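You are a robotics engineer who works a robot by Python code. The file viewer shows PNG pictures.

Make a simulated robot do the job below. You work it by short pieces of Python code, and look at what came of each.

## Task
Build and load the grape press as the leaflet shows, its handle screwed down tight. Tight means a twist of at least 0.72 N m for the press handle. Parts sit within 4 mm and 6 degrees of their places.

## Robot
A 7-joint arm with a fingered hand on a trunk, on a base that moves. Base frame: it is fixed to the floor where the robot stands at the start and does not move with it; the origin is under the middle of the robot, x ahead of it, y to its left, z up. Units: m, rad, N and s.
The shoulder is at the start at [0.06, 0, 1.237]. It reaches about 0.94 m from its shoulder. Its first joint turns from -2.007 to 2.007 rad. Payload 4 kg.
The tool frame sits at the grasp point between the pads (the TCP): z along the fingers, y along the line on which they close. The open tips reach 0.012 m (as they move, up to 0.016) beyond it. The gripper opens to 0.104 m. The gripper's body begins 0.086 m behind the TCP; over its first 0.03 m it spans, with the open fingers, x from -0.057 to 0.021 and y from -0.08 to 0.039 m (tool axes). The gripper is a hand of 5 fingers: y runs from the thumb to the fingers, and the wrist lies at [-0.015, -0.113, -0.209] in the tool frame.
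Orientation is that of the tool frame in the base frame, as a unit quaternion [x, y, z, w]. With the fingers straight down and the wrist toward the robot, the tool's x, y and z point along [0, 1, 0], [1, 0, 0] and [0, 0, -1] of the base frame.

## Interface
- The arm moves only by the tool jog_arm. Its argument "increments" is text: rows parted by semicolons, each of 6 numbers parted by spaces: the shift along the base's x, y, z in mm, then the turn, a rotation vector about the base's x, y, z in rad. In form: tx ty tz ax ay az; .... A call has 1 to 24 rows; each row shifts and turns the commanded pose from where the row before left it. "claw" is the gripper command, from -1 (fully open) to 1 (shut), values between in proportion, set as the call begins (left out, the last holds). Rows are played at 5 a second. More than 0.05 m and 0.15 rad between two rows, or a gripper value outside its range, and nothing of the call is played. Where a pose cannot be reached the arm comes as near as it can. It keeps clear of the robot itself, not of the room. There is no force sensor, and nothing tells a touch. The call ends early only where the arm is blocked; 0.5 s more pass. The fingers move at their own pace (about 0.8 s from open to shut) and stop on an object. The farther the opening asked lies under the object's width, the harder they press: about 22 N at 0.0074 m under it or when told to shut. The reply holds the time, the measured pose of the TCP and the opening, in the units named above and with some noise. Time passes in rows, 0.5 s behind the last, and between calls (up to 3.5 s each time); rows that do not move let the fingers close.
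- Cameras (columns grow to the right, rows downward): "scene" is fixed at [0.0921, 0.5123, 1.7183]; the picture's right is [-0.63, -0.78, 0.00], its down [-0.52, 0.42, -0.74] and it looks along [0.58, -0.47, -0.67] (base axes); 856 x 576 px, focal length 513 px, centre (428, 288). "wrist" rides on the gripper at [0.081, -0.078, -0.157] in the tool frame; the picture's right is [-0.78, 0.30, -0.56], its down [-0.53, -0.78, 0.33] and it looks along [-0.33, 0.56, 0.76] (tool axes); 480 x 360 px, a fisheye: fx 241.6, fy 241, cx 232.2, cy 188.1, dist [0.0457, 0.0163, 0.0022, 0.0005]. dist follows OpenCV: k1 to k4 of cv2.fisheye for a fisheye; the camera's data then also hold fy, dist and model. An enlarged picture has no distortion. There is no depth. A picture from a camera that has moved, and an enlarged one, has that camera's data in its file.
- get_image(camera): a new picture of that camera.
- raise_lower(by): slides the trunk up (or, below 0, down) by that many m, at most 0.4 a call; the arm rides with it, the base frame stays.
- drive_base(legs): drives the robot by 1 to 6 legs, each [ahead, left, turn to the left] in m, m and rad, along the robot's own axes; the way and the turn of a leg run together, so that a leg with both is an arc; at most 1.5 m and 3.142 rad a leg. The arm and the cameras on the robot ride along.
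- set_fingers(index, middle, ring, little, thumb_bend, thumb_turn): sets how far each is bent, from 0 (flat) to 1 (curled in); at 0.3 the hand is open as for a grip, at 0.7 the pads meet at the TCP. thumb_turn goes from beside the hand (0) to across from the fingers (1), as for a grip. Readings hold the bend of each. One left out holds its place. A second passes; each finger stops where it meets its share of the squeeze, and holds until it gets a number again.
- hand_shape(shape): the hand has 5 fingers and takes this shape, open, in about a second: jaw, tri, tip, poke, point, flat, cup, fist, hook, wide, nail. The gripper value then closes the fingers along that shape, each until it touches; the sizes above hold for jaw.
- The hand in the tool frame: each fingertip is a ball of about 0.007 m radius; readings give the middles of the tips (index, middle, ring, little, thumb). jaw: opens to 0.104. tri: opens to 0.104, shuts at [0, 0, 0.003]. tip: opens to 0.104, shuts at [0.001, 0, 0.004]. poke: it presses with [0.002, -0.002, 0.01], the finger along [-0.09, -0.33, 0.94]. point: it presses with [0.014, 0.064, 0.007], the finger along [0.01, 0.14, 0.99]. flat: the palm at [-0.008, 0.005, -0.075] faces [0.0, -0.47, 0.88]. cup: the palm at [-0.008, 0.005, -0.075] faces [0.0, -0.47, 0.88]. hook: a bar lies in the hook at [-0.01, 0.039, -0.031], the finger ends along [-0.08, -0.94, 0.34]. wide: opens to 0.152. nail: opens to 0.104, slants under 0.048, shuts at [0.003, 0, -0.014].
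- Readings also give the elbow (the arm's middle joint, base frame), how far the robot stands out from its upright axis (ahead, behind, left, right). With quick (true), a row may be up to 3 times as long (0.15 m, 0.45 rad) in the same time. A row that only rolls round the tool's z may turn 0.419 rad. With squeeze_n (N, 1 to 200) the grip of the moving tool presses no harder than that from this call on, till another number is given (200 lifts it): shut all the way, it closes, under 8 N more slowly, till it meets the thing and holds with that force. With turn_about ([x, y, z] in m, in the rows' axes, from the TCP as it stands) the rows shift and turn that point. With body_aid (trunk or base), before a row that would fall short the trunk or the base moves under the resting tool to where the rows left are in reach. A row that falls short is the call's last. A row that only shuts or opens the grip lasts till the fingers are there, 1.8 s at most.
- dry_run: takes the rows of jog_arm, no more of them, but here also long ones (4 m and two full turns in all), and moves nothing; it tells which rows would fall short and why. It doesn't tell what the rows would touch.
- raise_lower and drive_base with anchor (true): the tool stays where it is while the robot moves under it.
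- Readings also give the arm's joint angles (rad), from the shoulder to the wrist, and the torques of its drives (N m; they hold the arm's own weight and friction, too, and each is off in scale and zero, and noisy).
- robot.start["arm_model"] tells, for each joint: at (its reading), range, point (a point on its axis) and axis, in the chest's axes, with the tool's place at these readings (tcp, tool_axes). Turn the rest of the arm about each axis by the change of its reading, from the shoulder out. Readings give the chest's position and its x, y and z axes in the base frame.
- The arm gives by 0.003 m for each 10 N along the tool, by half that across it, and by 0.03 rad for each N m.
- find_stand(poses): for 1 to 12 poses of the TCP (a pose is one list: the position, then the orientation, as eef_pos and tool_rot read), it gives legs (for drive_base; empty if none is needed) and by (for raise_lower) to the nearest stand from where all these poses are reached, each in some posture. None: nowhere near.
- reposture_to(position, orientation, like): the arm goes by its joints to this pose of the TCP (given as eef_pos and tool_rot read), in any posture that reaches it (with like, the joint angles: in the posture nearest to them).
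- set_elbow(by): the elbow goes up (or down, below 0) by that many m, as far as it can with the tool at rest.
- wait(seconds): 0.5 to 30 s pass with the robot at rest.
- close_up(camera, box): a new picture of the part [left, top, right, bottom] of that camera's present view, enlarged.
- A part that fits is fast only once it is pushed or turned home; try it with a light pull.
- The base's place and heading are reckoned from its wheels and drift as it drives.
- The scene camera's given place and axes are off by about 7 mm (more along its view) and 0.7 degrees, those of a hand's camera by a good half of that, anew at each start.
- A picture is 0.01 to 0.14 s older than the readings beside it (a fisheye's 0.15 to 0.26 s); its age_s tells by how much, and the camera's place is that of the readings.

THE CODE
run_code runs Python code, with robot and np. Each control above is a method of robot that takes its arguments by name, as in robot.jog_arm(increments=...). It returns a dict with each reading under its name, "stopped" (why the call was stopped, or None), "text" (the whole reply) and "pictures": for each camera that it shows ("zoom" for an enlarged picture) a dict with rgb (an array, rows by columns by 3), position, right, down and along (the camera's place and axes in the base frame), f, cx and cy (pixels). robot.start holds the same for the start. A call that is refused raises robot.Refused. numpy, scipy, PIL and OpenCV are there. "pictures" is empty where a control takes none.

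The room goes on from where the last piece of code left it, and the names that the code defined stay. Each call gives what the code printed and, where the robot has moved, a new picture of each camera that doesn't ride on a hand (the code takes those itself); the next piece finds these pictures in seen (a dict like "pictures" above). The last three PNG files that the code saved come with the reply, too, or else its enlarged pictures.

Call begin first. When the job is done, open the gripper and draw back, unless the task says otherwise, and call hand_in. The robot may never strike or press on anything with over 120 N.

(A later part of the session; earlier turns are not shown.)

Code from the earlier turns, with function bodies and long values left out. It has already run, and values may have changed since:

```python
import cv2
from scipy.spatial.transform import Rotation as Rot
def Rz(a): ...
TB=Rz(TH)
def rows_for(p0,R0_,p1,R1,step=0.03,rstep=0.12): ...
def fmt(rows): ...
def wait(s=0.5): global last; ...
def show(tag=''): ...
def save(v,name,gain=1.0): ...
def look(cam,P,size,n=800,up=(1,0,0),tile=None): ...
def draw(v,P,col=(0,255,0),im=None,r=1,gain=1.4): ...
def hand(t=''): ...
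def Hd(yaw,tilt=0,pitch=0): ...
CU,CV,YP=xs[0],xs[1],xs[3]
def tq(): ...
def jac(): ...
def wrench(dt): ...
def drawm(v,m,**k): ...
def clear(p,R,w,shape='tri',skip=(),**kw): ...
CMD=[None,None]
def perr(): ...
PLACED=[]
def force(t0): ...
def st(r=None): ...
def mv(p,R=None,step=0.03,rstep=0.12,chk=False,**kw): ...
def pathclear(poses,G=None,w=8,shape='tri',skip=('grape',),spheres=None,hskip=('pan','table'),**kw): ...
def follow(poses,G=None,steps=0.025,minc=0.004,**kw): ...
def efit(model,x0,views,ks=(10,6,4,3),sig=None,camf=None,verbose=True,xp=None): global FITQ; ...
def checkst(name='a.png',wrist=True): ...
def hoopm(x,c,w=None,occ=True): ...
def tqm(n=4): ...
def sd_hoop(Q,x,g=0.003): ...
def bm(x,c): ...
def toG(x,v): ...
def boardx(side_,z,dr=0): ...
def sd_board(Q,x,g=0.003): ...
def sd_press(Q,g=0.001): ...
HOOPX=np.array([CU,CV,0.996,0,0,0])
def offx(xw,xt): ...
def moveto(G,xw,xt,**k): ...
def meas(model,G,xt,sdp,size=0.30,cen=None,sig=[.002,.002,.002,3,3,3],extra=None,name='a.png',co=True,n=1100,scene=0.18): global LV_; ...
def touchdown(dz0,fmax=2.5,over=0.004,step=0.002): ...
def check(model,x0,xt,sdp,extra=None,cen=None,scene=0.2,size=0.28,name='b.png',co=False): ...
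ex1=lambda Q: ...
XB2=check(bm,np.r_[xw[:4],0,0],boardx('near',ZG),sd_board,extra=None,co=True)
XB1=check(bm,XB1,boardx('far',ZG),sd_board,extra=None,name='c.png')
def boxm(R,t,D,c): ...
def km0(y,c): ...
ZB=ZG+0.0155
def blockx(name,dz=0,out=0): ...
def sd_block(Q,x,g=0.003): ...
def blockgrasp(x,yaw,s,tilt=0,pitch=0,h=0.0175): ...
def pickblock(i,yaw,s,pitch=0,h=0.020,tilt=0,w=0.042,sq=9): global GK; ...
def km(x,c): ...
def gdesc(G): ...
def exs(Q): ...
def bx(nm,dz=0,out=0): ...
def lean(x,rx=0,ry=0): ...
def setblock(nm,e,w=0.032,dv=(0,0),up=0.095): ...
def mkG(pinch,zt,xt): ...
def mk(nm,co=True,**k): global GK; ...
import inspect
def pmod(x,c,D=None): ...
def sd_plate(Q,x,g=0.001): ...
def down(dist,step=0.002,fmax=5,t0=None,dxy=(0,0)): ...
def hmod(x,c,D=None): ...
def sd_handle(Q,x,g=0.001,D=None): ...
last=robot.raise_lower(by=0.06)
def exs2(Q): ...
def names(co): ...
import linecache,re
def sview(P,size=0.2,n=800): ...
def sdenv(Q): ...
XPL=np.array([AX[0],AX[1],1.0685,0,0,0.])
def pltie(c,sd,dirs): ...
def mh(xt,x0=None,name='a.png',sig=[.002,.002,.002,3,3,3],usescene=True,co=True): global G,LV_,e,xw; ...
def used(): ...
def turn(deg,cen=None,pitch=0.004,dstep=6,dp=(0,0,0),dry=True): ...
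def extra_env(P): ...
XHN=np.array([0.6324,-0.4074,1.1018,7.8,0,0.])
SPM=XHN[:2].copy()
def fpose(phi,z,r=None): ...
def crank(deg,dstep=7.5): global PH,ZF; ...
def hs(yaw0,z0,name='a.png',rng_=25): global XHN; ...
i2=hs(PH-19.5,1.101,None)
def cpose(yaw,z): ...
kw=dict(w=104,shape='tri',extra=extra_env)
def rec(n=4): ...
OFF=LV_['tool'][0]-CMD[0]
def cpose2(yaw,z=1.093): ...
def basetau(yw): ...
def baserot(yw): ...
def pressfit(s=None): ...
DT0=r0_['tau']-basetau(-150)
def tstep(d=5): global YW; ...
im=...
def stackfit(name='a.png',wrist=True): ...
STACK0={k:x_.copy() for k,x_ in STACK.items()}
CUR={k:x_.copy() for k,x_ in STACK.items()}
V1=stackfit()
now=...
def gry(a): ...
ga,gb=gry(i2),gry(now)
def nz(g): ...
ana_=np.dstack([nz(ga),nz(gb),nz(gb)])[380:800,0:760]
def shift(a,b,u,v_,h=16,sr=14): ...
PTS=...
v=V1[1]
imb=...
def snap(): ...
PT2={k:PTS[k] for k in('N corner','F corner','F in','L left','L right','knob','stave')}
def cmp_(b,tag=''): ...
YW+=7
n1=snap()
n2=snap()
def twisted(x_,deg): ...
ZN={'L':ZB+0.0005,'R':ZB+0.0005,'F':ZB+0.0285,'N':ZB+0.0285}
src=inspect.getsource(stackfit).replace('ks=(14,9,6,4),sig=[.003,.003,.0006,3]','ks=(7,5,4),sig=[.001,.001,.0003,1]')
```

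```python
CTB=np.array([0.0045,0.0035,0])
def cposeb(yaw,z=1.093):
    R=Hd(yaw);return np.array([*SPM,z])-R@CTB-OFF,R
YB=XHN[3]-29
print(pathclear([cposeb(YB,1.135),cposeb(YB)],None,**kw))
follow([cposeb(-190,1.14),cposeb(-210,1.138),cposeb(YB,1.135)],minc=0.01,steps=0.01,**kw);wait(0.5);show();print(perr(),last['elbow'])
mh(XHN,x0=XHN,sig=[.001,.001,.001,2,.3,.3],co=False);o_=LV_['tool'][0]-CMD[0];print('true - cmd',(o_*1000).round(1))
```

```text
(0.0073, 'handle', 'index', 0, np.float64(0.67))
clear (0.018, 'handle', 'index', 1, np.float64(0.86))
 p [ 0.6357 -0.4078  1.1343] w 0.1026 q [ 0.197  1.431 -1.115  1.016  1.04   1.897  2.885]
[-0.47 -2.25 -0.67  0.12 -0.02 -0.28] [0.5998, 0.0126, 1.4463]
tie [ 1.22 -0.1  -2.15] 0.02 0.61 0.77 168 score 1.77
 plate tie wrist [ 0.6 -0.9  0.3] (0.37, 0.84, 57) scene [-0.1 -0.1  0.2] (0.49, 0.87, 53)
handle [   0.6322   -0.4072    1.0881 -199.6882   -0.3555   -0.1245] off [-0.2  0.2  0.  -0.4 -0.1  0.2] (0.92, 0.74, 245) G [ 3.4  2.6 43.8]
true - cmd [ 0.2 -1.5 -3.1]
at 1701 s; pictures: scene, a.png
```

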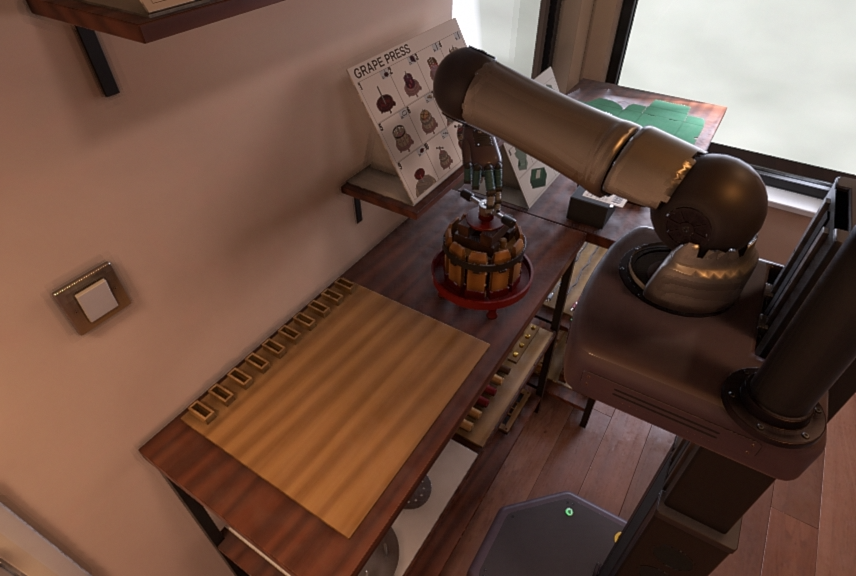

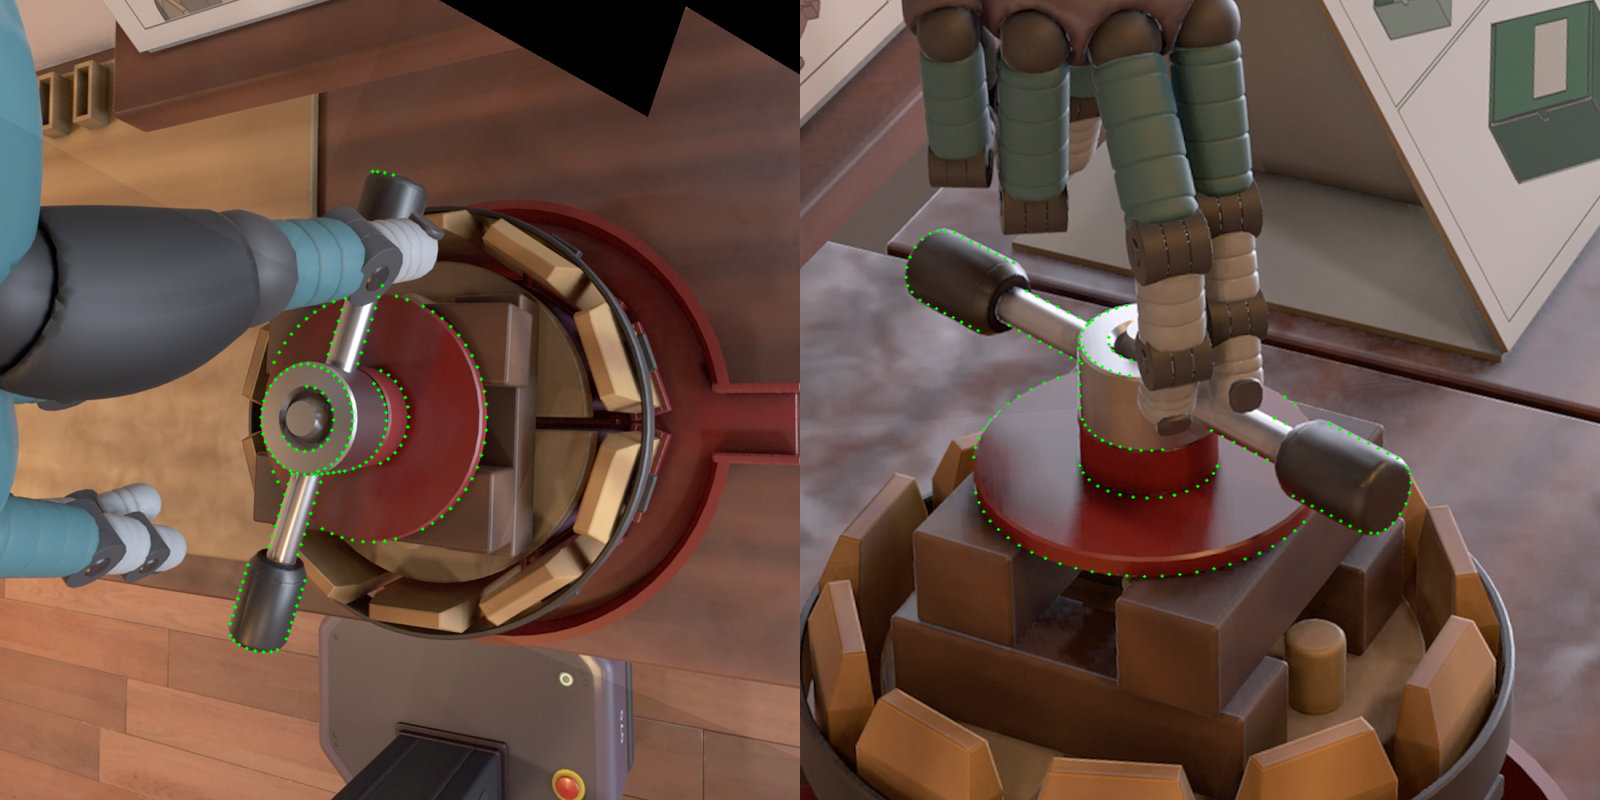

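```python
OFFB=np.array([0.0004,-0.0015,-0.002])
def cposeb(yaw,z=1.093):
    R=Hd(yaw);return np.array([*SPM,z])-R@CTB-OFFB,R
t0=tqm(2)[0]
mv(*cposeb(YB,1.115),step=0.008);print(force(t0).round(1))
mv(*cposeb(YB,1.103),step=0.006);print(force(t0).round(1))
mv(*cposeb(YB),step=0.005);print(force(t0).round(1));hand()
YB+=3;mv(*cposeb(YB),rstep=0.03);tb=tqm(4)[0];print(tb.round(2))
PT2={k:PTS[k] for k in('N corner','F corner','F in','L left','L right','knob')}
for k in range(14):
    YB+=1.0;mv(*cposeb(YB));tt=tqm(3)[0];M7=-(tt-tb)[6]/jac()[5,6]
    im3=hs(XHN[3],1.088,None,rng_=3);cmp_(snap(),'YB %.0f M %.2f t %.0f'%(YB,M7,last['time']))
    if XHN[3]>-198.9 or M7<-0.5:break
save(im3,'a.png')
```

```text
[-0.2  0.4  0.2]
[-0.1 -0.1 -0.6]
[ 0.2 -0.1  0.5]
 w 0.1026 bend [0.3, 0.3, 0.95, 0.96, 0.31, 0.97] tips [[9, 60, 2], [-8, 59, 4], [-24, -7, -57], [-36, -8, -62], [1, -60, 2]]
[ -0.44 -23.55  -5.14  -2.34  -0.2    0.62  -0.22]
handle z 1.0878 yaw -199.8 (0.83, 0.74, 133)
YB -225 M 0.01 t 1710 {'N corner': (-11.4, 4.1), 'F corner': (-3.4, -5.4), 'F in': (-6.6, -3.2), 'L left': (-0.6, -5.2), 'L right': (-5.6, 3.6), 'knob': (-0.7, 1.2)}
handle z 1.0879 yaw -199.9 (0.96, 0.7, 131)
YB -224 M -0.00 t 1712 {'N corner': (-11.7, 2.8), 'F corner': (-3.4, -5.6), 'F in': (-6.4, -3.3), 'L left': (-0.6, -5.2), 'L right': (-5.7, 3.4), 'knob': (-0.6, 1.3)}
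handle z 1.0879 yaw -199.9 (0.81, 0.71, 133)
YB -223 M 0.02 t 1714 {'N corner': (-11.4, 4.2), 'F corner': (-3.4, -5.6), 'F in': (-6.4, -3.4), 'L left': (-0.6, -5.3), 'L right': (-5.6, 3.6), 'knob': (-0.7, 1.2)}
handle z 1.0878 yaw -199.8 (0.88, 0.67, 142)
YB -222 M -0.02 t 1716 {'N corner': (-11.4, 4.1), 'F corner': (-3.4, -5.6), 'F in': (-6.4, -3.4), 'L left': (-0.6, -5.3), 'L right': (-5.6, 3.4), 'knob': (-0.7, 1.2)}
handle z 1.0878 yaw -199.9 (0.86, 0.71, 139)
YB -221 M -0.05 t 1718 {'N corner': (-11.6, 2.7), 'F corner': (-3.6, -5.6), 'F in': (-6.3, -3.7), 'L left': (-0.6, -5.3), 'L right': (-5.7, 3.4), 'knob': (-0.6, 1.2)}
handle z 1.0879 yaw -199.8 (0.9, 0.69, 140)
YB -220 M -0.10 t 1720 {'N corner': (-11.3, 3.7), 'F corner': (-3.6, -5.6), 'F in': (-6.3, -3.7), 'L left': (-0.6, -5.3), 'L right': (-5.6, 3.4), 'knob': (-1.3, 0.9)}
handle z 1.0879 yaw -199.6 (0.85, 0.72, 137)
YB -219 M -0.18 t 1722 {'N corner': (-10.8, 3.6), 'F corner': (-3.4, -5.6), 'F in': (-6.3, -3.6), 'L left': (-0.6, -5.2), 'L right': (-5.6, 3.4), 'knob': (-1.3, 0.9)}
handle z 1.0879 yaw -198.7 (0.8, 0.67, 142)
YB -218 M -0.23 t 1724 {'N corner': (-10.4, 3.4), 'F corner': (-3.3, -5.3), 'F in': (-5.6, -3.4), 'L left': (-0.6, -4.6), 'L right': (-5.2, 3.3), 'knob': (-0.6, 1.1)}
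at 1724 s; pictures: scene, a.png
```

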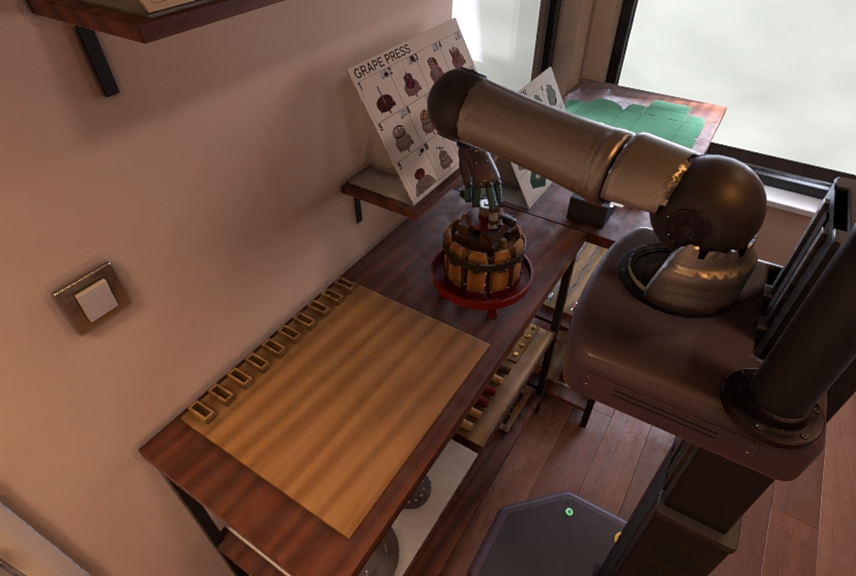

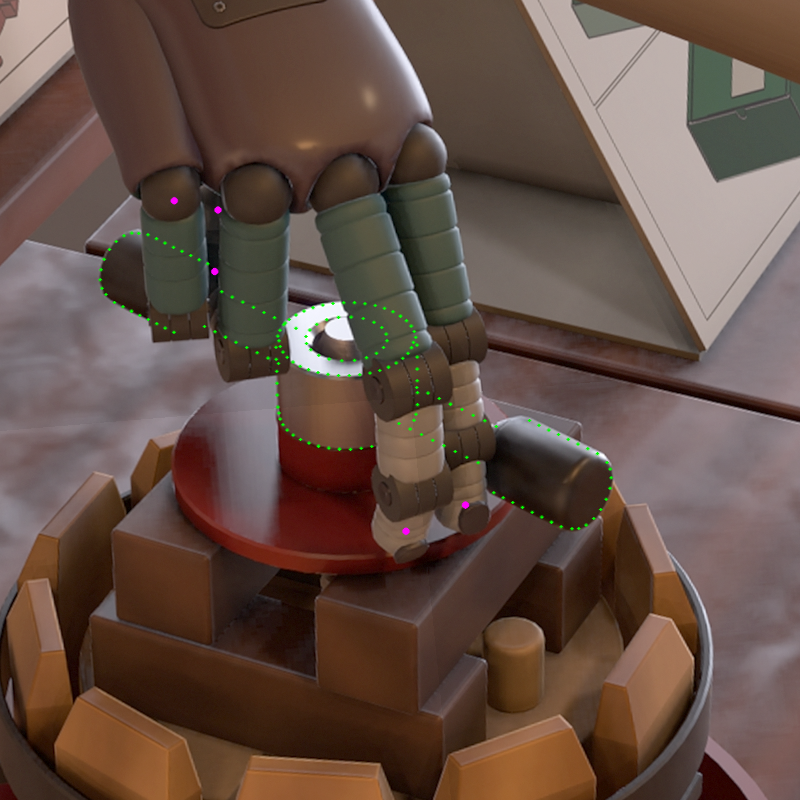

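```python
for k in range(16):
    wait(5.0);M7=-(tq()-tb)[6]/jac()[5,6];im3=hs(XHN[3],1.088,None,rng_=2);sn=snap();cmp_(sn,'YB %.1f M %.2f t %.0f'%(YB,M7,last['time']))
    if shift(ga,gry(sn),428,620,sr=22)[0]>1.5 or XHN[3]>-186:break
    YB+=0.7;mv(*cposeb(YB))
save(im3,'a.png')
```

```text
handle z 1.0879 yaw -198.6 (0.74, 0.7, 132)
YB -217.9 M -0.35 t 1729 {'N corner': (-9.6, 3.3), 'F corner': (-2.8, -4.7), 'F in': (-5.3, -2.9), 'L left': (-0.4, -3.8), 'L right': (-4.4, 2.8), 'knob': (-0.6, 0.9)}
handle z 1.0879 yaw -197.8 (0.82, 0.72, 140)
YB -217.2 M -0.24 t 1734 {'N corner': (-8.4, 3.2), 'F corner': (-2.6, -3.7), 'F in': (-4.6, -2.4), 'L left': (0.2, -3.3), 'L right': (-3.4, 2.4), 'knob': (-0.6, 0.7)}
handle z 1.0879 yaw -197.5 (0.78, 0.73, 141)
YB -216.5 M -0.35 t 1740 {'N corner': (-7.1, 2.6), 'F corner': (-2.3, -3.4), 'F in': (-4.1, -2.3), 'L left': (0.2, -2.6), 'L right': (-2.7, 1.8), 'knob': (-0.4, 0.7)}
handle z 1.0878 yaw -196.7 (0.85, 0.7, 145)
YB -215.8 M -0.38 t 1746 {'N corner': (-5.7, 2.2), 'F corner': (-1.7, -2.7), 'F in': (-3.4, -1.6), 'L left': (-0.2, -1.6), 'L right': (-2.1, 1.4), 'knob': (-0.3, 0.6)}
handle z 1.0879 yaw -196.0 (0.78, 0.74, 141)
YB -215.1 M -0.25 t 1752 {'N corner': (-4.6, 2.1), 'F corner': (-1.4, -2.2), 'F in': (-2.4, -0.9), 'L left': (0.3, -1.3), 'L right': (-1.3, 1.2), 'knob': (-0.2, 0.4)}
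handle z 1.0879 yaw -195.3 (0.82, 0.68, 142)
YB -214.4 M -0.33 t 1757 {'N corner': (-3.7, 0.8), 'F corner': (-1.1, -1.4), 'F in': (-1.6, -0.7), 'L left': (0.3, -0.6), 'L right': (-0.7, 0.6), 'knob': (-0.2, 0.3)}
handle z 1.0878 yaw -194.6 (0.81, 0.78, 140)
YB -213.7 M -0.35 t 1763 {'N corner': (-3.2, 0.3), 'F corner': (-0.6, -0.7), 'F in': (-1.2, -0.6), 'L left': (0.4, -2.2), 'L right': (-0.3, 0.3), 'knob': (-0.4, -0.2)}
handle z 1.0879 yaw -193.8 (0.76, 0.72, 145)
YB -213.0 M -0.35 t 1769 {'N corner': (-0.9, 0.8), 'F corner': (-0.4, 0.3), 'F in': (-0.4, 0.3), 'L left': (0.3, 0.6), 'L right': (0.6, -0.1), 'knob': (-0.3, -0.2)}
handle z 1.0879 yaw -193.0 (0.78, 0.75, 149)
YB -212.3 M -0.31 t 1774 {'N corner': (-0.1, 0.6), 'F corner': (0.2, 0.4), 'F in': (0.3, 0.6), 'L left': (-0.3, 1.4), 'L right': (1.2, -0.3), 'knob': (-0.4, -0.3)}
handle z 1.0880 yaw -192.4 (0.91, 0.67, 144)
YB -211.6 M -0.26 t 1780 {'N corner': (0.8, 0.4), 'F corner': (0.3, 1.2), 'F in': (0.6, 0.6), 'L left': (-0.3, 1.7), 'L right': (1.6, -0.6), 'knob': (-0.3, -0.4)}
handle z 1.0880 yaw -191.3 (1.0, 0.69, 144)
YB -210.9 M -0.19 t 1785 {'N corner': (1.6, 0.1), 'F corner': (0.4, 1.3), 'F in': (1.3, 1.1), 'L left': (-0.4, 2.2), 'L right': (2.1, -0.6), 'knob': (-0.2, -0.4)}
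at 1785 s; pictures: scene, a.png
```

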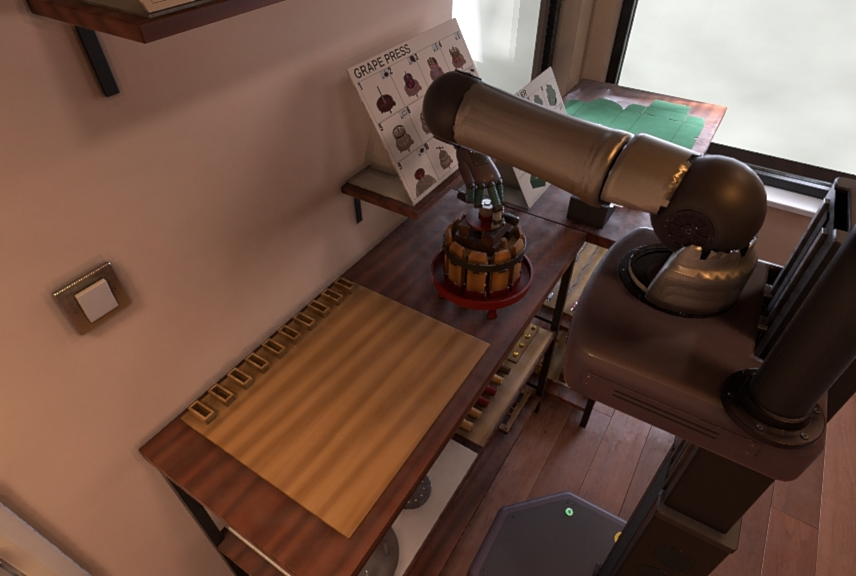

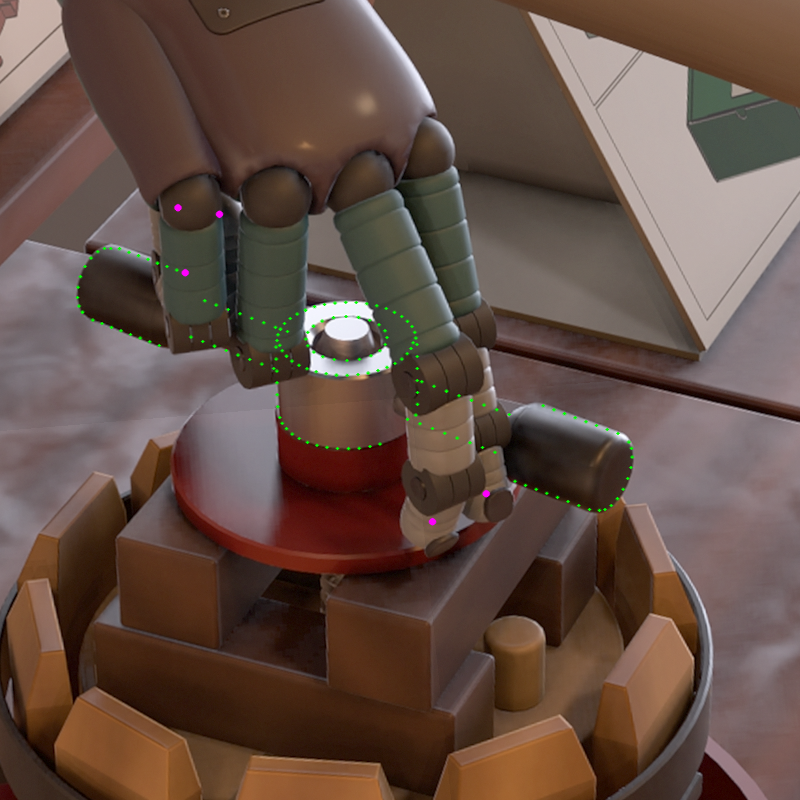

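```python
YB-=8;mv(*cposeb(YB),rstep=0.04);mv(*cposeb(YB,1.115),step=0.008);mv(*cposeb(YB,1.135),step=0.012)
hs(XHN[3],1.088,None,rng_=3);cmp_(snap(),'free')
OFF=np.array([0.0012,-0.0015,-0.0012])
YS=round(XHN[3]+29)
def fast(a,b,z):
    """jog from yaw a to yaw b with no pictures in between"""
    global last
    n=int(np.ceil(abs(b-a)/5));rows=[];prev=tuple(CMD)
    for k in range(1,n+1):
        q_=cpose2(a+(b-a)*k/n,z);rows+=rows_for(*prev,*q_,0.045,0.14);prev=q_
    last=robot.jog_arm(increments=fmt(rows))
    if last['stopped']:print('STOPPED',last['stopped']);CMD[:]=st();raise Exception('stopped')
    CMD[:]=list(prev);return last
def rotz(r):
    Rm=TB.T@Rot.from_quat(r['tool_rot']).as_matrix();return np.degrees(Rot.from_matrix(Rm@CMD[1].T).as_rotvec())[2]
SEQ=[-200,-206,-212,-217,-222,-226,-230]
B2={k:[] for k in SEQ}
for rep in range(3):
    cur=YB if rep==0 else SEQ[-1]
    for yw in np.linspace(cur,YS,5)[1:]:mv(*cpose2(yw,1.135),rstep=0.08)
    a_=YS
    for yw in SEQ:
        r_=fast(a_,yw,1.135);a_=yw;B2[yw].append(np.r_[r_['joint torques'],rotz(r_),r_['joint angles'][6],r_['time']])
for k in SEQ:print(k,np.mean(B2[k],0)[:9].round(2),np.std(B2[k],0)[[6,7]].round(2),B2[k][0][9])
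for yw in np.linspace(SEQ[-1],YS,5)[1:]:mv(*cpose2(yw,1.135),rstep=0.08)
show();print(pathclear([cpose2(YS,1.135),cpose2(YS)],None,**kw),pathclear([cpose2(yw) for yw in(YS,-190,-210,-232)],None,skip=('handle',),**kw))
```

```text
handle z 1.0881 yaw -191.2 (0.84, 0.73, 161)
free {'N corner': (1.7, 0.3), 'F corner': (0.7, 1.7), 'F in': (1.4, 1.2), 'L left': (-0.4, 2.3), 'L right': (2.2, -0.6), 'knob': (-0.3, -0.4)}
-200 [ -0.21 -23.19  -5.98  -2.05  -0.58   0.56  -0.21  -0.15   2.45] [0.01 0.15] 1796.2
-206 [ -0.16 -22.77  -5.57  -2.46  -0.43   0.57  -0.23  -0.31   2.54] [0.04 0.14] 1797.1
-212 [ -0.02 -23.39  -5.44  -2.39  -0.33   0.63  -0.18  -0.28   2.63] [0.03 0.14] 1797.9
-217 [ -0.08 -23.67  -5.37  -2.57  -0.29   0.65  -0.21  -0.38   2.71] [0.04 0.12] 1798.6
-222 [ -0.45 -23.01  -5.13  -2.44  -0.26   0.65  -0.24  -0.22   2.77] [0.02 0.07] 1799.4
-226 [ -0.15 -23.16  -5.34  -2.59  -0.16   0.69  -0.19  -0.23   2.83] [0.02 0.18] 1800.1
-230 [ -0.24 -23.57  -5.34  -2.41  -0.13   0.7   -0.21  -0.05   2.88] [0.02 0.05] 1800.8
 p [ 0.637  -0.4101  1.1348] w 0.1012 q [-0.126  1.447 -1.203  1.255  0.698  1.454  1.908]
(0.0054, 'handle', 'middle', 0, np.float64(0.83)) (0.0136, 'plate', 'middle', 0, np.float64(0.0))
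at 1829 s; pictures: scene, 7076_zoom.png, 7077_zoom.png, 7078_zoom.png
```

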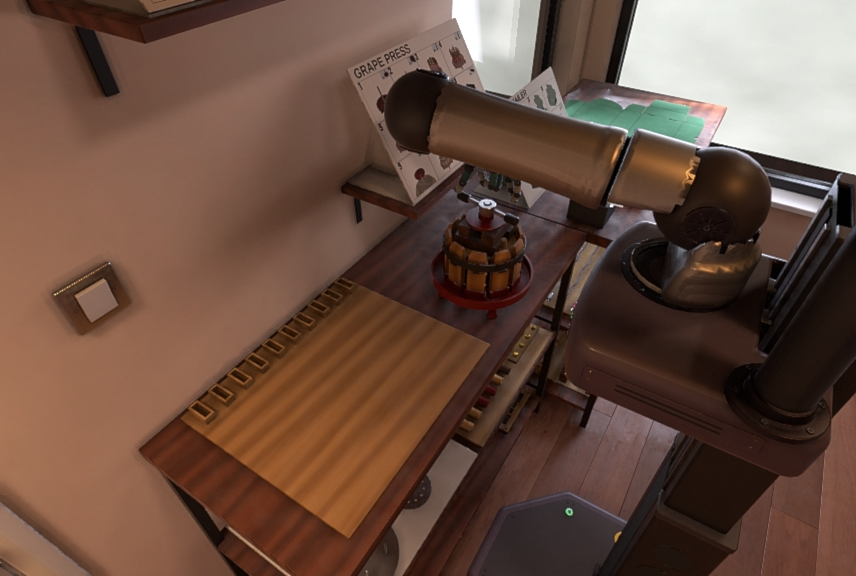

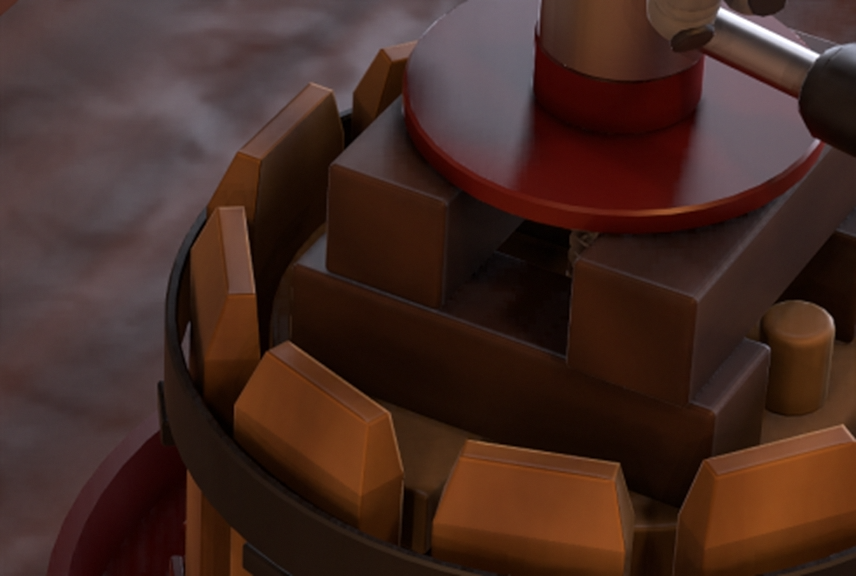

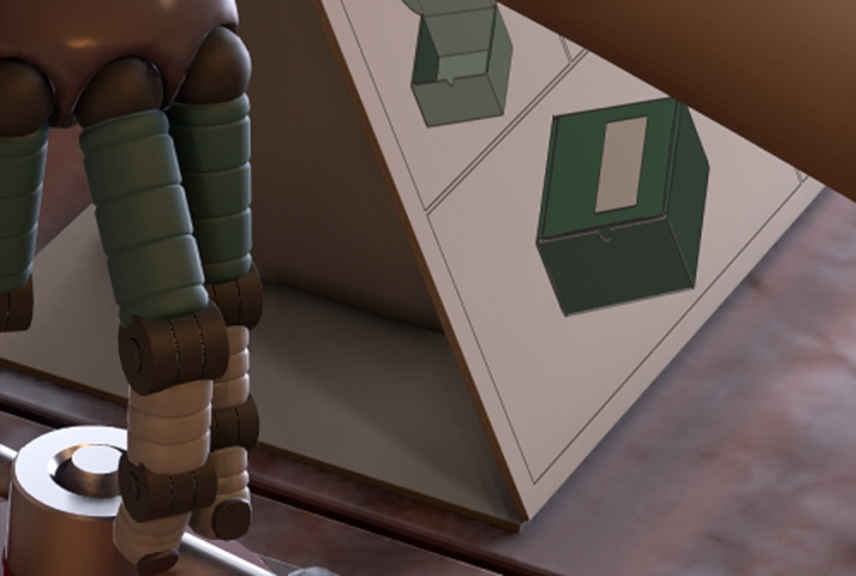

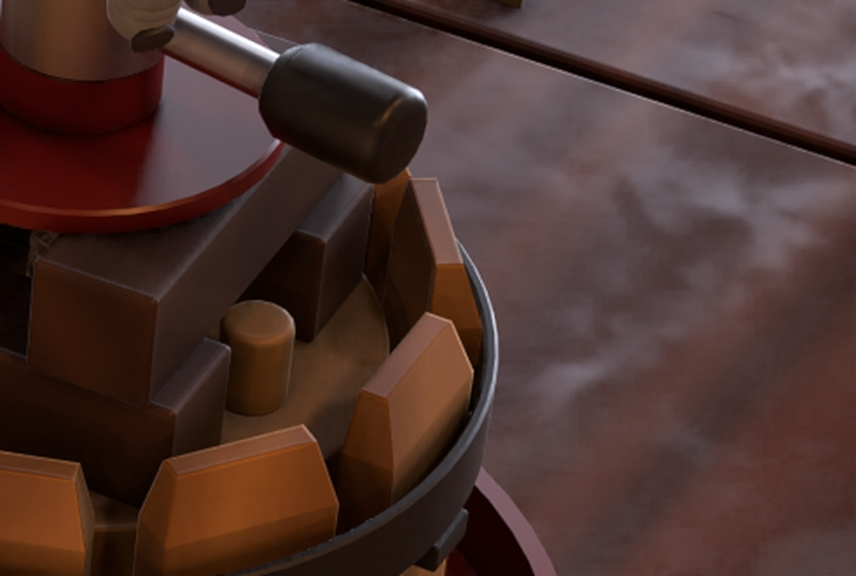

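```python
mv(*cpose2(YS+1.5,1.135),rstep=0.04);YS+=1.5
t0=tqm(2)[0]
mv(*cpose2(YS,1.115),step=0.008);print(force(t0).round(1))
mv(*cpose2(YS,1.103),step=0.006);f_=force(t0);print(f_.round(1));assert f_[2]<4
mv(*cpose2(YS),step=0.005);f_=force(t0);print(f_.round(1),perr());assert f_[2]<4;hand()
mv(*cpose2(YS-4),rstep=0.04);a_=YS-4;print('tau7 before',tqm(3)[0][6]);J57=jac()[5,6]
RUN=[]
for yw in SEQ:
    r_=fast(a_,yw,1.093);a_=yw;M7=-(r_['joint torques'][6]+0.21)/J57;RUN.append((yw,M7,r_,rotz(r_)))
    if M7>1.15 or M7<0.5+0.014*(-180-yw)-0.27:break
r2=robot.wait(seconds=0.5)
fast(a_,a_+9,1.093);YW=a_+9
for yw,M7,r_,rz in RUN:
    last0=last;last=r_;b_=np.mean(B2[yw],0);Wr=wrench(np.array(r_['joint torques'])-b_[:7]-DT0*[1,1,1,1,.5,.5,.5]);last=last0
    print(yw,'t',r_['time'],'q7 est %.2f'%M7,'all joints %.2f'%Wr[5],'give %.2f'%((rz+0.23)/1.72),'F',Wr[:3].round(1),(np.array(r_['fingertips'])[[1,4]]*1000).round(0).tolist())
print('second reading %.2f'%(-(r2['joint torques'][6]+0.21)/J57))
wait(0.5);im3=hs(a_-16,1.0875,'a.png',rng_=12);cmp_(snap(),'after');print('press',pressfit()[0])
```

```text
[0.  0.4 1.1]
[0.1 0.1 0.7]
[0.1 0.2 1.2] [ 2.22 -1.48 -1.21  0.17 -0.15 -0.37]
 w 0.1012 bend [0.31, 0.3, 0.95, 0.96, 0.32, 0.97] tips [[10, 57, 3], [-8, 59, 4], [-24, -7, -57], [-36, -8, -62], [0, -60, 1]]
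tau7 before -0.22333333333333336
-200 t 1838.3 q7 est 0.66 all joints 0.48 give 0.67 F [ 1.3 -1.1  0.7] [[-8.0, 59.0, 4.0], [-1.0, -63.0, -1.0]]
-206 t 1839.3 q7 est 0.71 all joints 0.71 give 0.77 F [ 1.3 -3.2 -2.3] [[-8.0, 59.0, 4.0], [-0.0, -65.0, -2.0]]
-212 t 1840.2 q7 est 0.80 all joints 1.05 give 0.95 F [-5.3 -1.9  3. ] [[-8.0, 60.0, 4.0], [-4.0, -65.0, -3.0]]
-217 t 1840.9 q7 est 0.96 all joints 1.34 give 1.11 F [-7.8 -0.1  2.8] [[-8.0, 59.0, 4.0], [-3.0, -66.0, -3.0]]
-222 t 1841.8 q7 est 1.48 all joints 1.83 give 1.63 F [-6.4 -4.9  0.1] [[-7.0, 60.0, 4.0], [-8.0, -66.0, -3.0]]
second reading 1.43
handle z 1.0877 yaw -233.1 (0.97, 0.8, 137)
after {'N corner': (-1.4, 1.7), 'F corner': (-0.4, 0.4), 'F in': (-0.6, 0.8), 'L left': (-0.3, 1.4), 'L right': (0.6, 0.7), 'knob': (0.3, 0.6)}
press [ 0.44 -1.6  -0.15]
at 1844 s; pictures: scene, a.png
```

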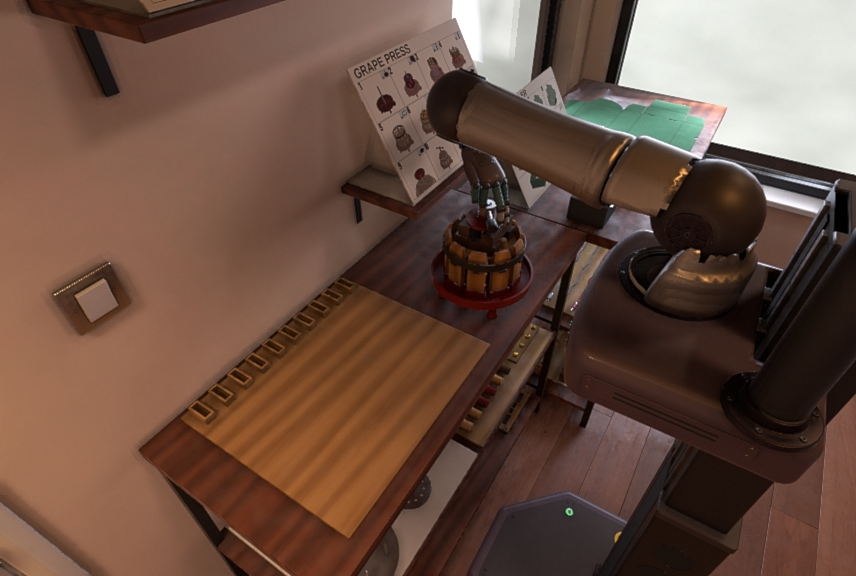

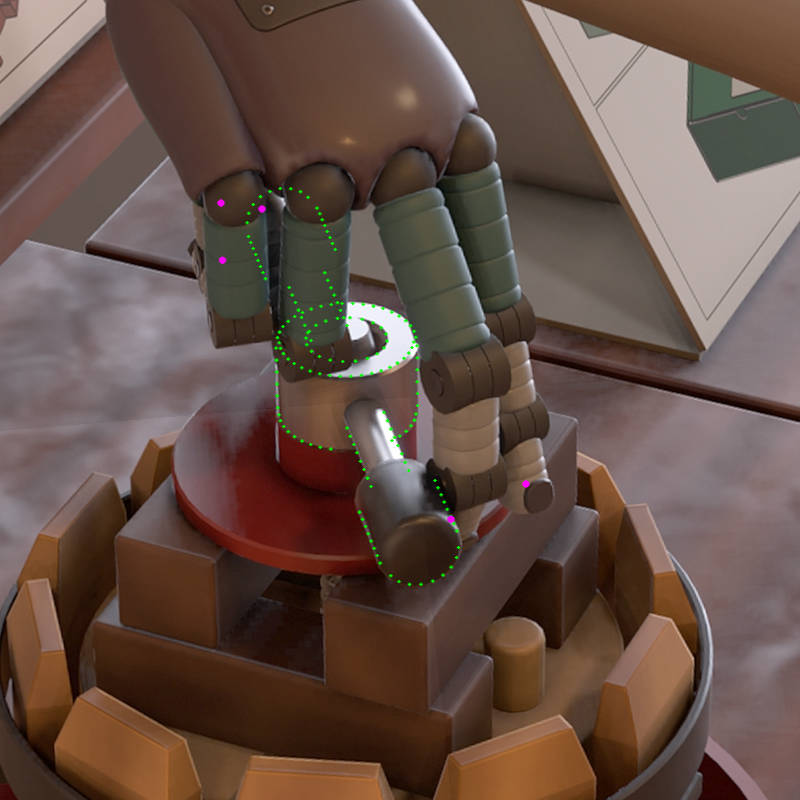

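```python
mv(*cpose2(XHN[3]+30),rstep=0.04);wait(0.5);hand();print(clear(*st(),104,placed=PLACED,extra=extra_env))
mv(*cpose2(XHN[3]+30,1.115),step=0.008);mv(*cpose2(XHN[3]+30,1.16),step=0.015)
mv(*cpose2(-170,1.16),rstep=0.08,chk=True);wait(3.0)
hs(XHN[3],1.0875,'b.png',rng_=4);cmp_(snap(),'clear')
for k in CUR:CUR[k]=twisted(STACK0[k],0);CUR[k][2]=ZN[k]-0.0003
V3=stackfit()
save(look('wrist',[CU,CV,0.99],0.3,1000),'c.png',1.4)
```

```text
w 0.1028 bend [0.31, 0.3, 0.95, 0.96, 0.3, 0.97] tips [[10, 57, 3], [-8, 58, 4], [-24, -7, -57], [-36, -8, -62], [0, -59, 2]]
(0.0093, 'handle', 'middle')
handle z 1.0878 yaw -233.3 (0.86, 0.75, 154)
clear {'N corner': (-1.6, 1.4), 'F corner': (-0.3, 0.6), 'F in': (-0.6, 1.2), 'L left': (-0.3, 1.4), 'L right': (0.4, 0.6), 'knob': (0.3, 0.6)}
tie [ 0.41 -1.02 -1.86] 0.03 0.43 0.76 175 score 1.73
L off from place [ 0.5 -1.9 -0.   0.1] since placed [ 0.4 -0.9  0.1] (2.14, 0.35, 66)
R off from place [ 0.2  1.  -0.   1. ] since placed [-0.6 -0.2 -0.1] (0.48, 0.61, 61)
F off from place [-1.  -2.3 -0.3 -0.6] since placed [ 0.4 -2.4 -0.7] (0.56, 0.75, 59)
N off from place [ 0.   0.5 -0.2 -0. ] since placed [-0.2 -0.  -0.4] (1.81, 0.48, 90)
at 1853 s; pictures: scene, b.png, a.png, c.png
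```

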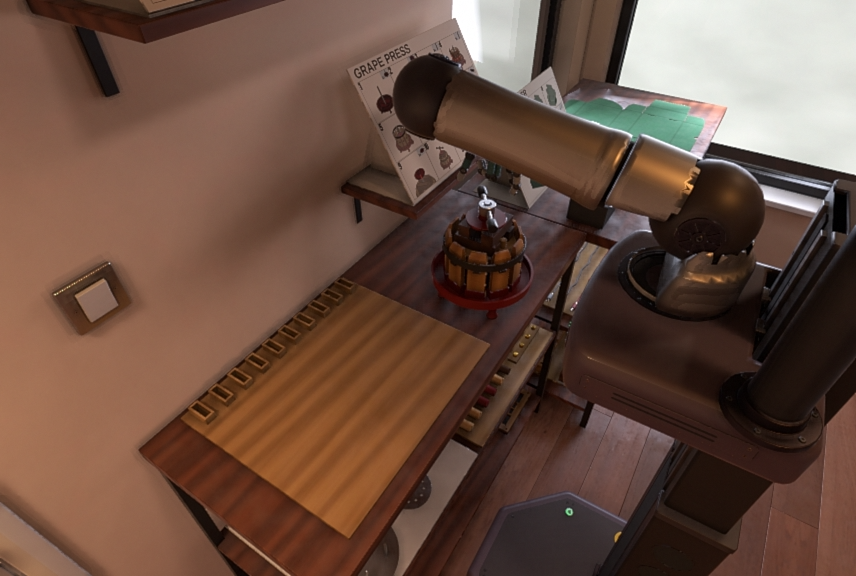

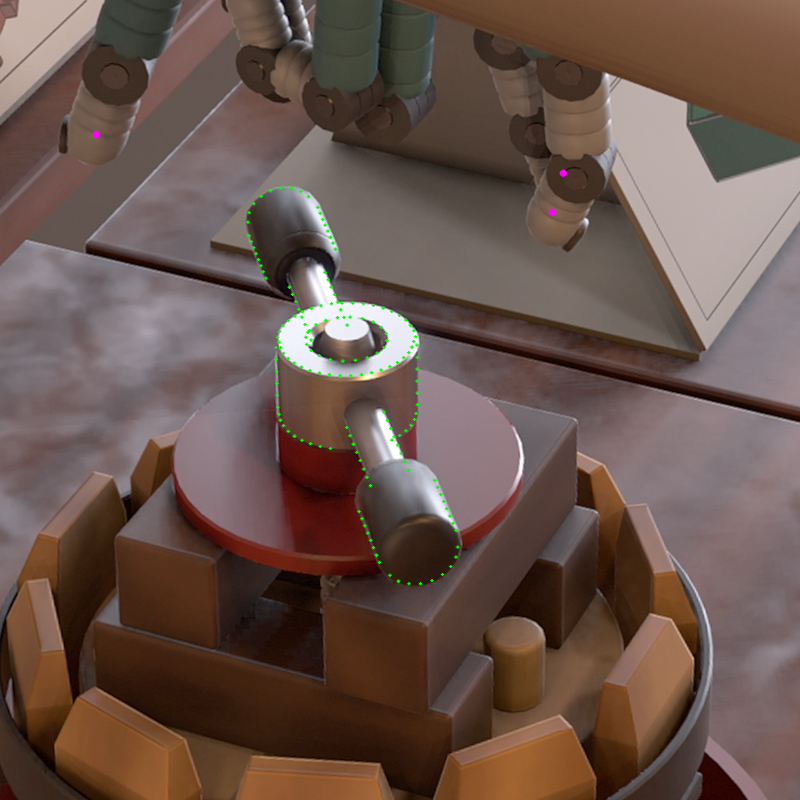

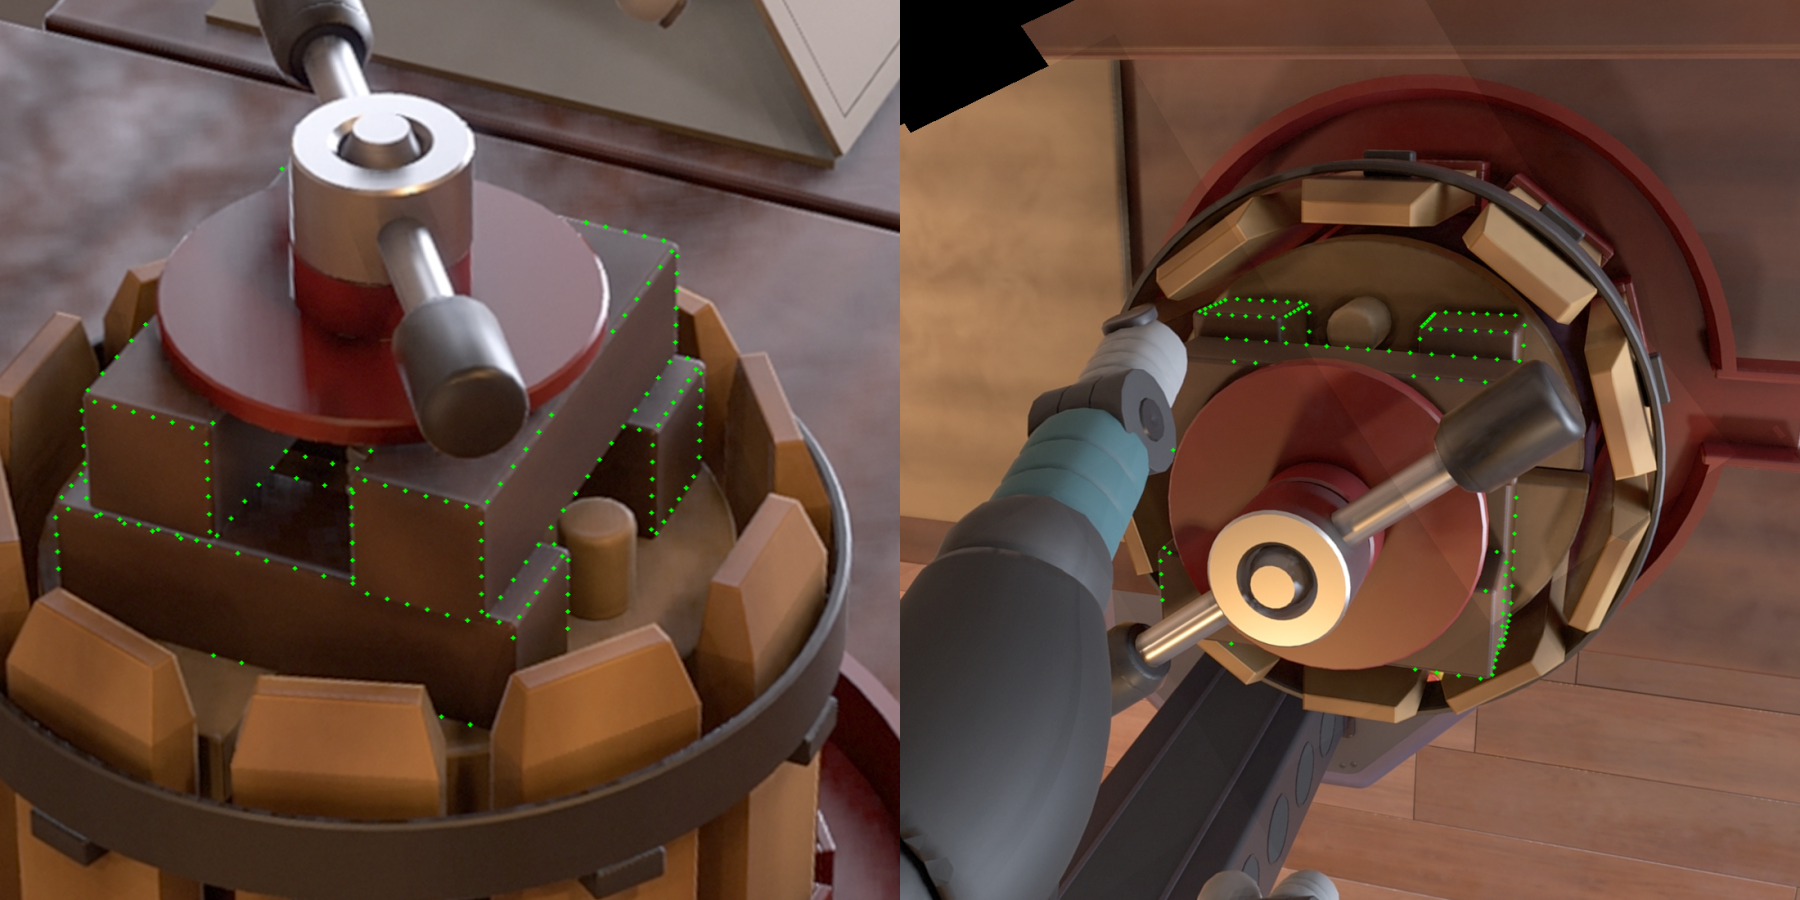

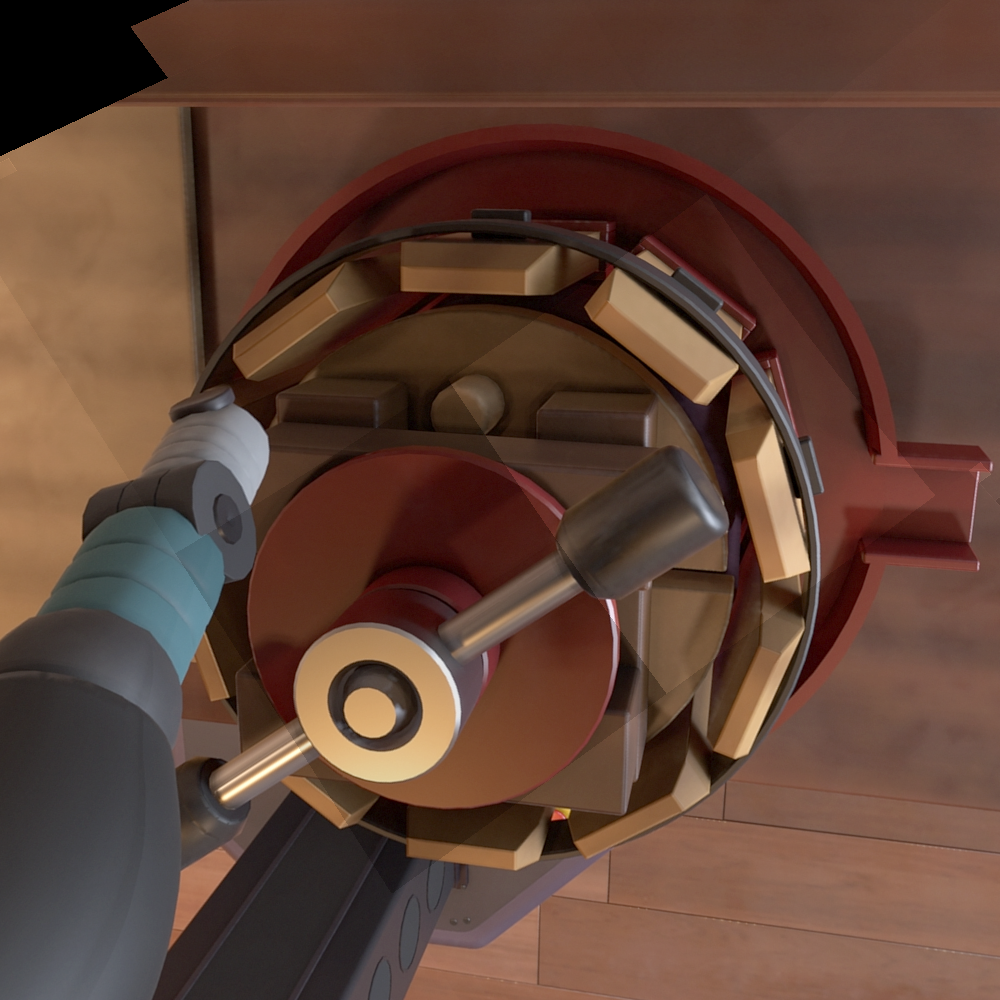

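```python
follow([(np.array([0.625,-0.40,1.19]),Hd(-150)),(np.array([0.60,-0.33,1.19]),Hd(-100))],minc=0.03,steps=0.02,**kw);wait(0.5);show()
V4=stackfit('a.png')
v=V4[1];v['uh']=None
xh2=efit(lambda y,c:hoopm([y[0],y[1],y[2],0,y[3],y[4]],c),np.r_[HOOPX[:3],0,0],[v],ks=(5,3),sig=[.002,.002,.002,1,1]);print('hoop',((xh2[:3]-HOOPX[:3])*1000).round(1),xh2[3:].round(1))
follow([(np.array([0.58,-0.16,1.17]),Hd(-90))],minc=0.03,steps=0.025,**kw);wait(0.5);show()
vs_=checkst('b.png')
lf=look('scene',[0.79,-0.565,1.145],0.11,800,up=(0,0,1));pr=look('scene',[CU,CV,0.985],0.30,800,up=(0,0,1))
save(np.hstack([(255*(c['rgb']/255.)**(1/1.4)).astype('u1') for c in(lf,pr)]),'c.png')
```

```text
clear (0.0543, 'handle', 'middle', 0, np.float64(0.0))
 p [ 0.6022 -0.3308  1.189 ] w 0.1028 q [-0.606  1.016 -1.164  1.965  0.452  0.606  1.127]
tie [ 1.3  -0.2  -1.47] 0.02 0.59 0.82 229 score 1.68
L off from place [ 0.2 -0.9  0.4  0.5] since placed [0.1 0.  0.5] (2.3, 0.36, 86)
R off from place [ 0.  -0.9 -0.5  1.2] since placed [-0.7 -2.   0.1] (0.69, 0.7, 40)
F off from place [-1.  -2.  -0.2 -0.4] since placed [ 0.5 -2.2 -0.5] (0.83, 0.71, 73)
N off from place [-0.   1.1  0.1 -0.2] since placed [-0.3  0.6 -0.6] (1.18, 0.55, 100)
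fit med px, inl, n 0.54 0.84 182
hoop [-0.6  1.3 -0.1] [-0.3 -0.1]
clear (0.0644, 'handle', 'middle', 0, np.float64(0.32))
 p [ 0.5825 -0.1606  1.1688] w 0.1028 q [-1.136  1.04  -1.182  2.115  0.476  0.677  1.351]
tie [-0.55  0.35  0.66] 0.04 0.28 0.92 152 score 1.67
at 1860 s; pictures: scene, a.png, b.png, c.png
```

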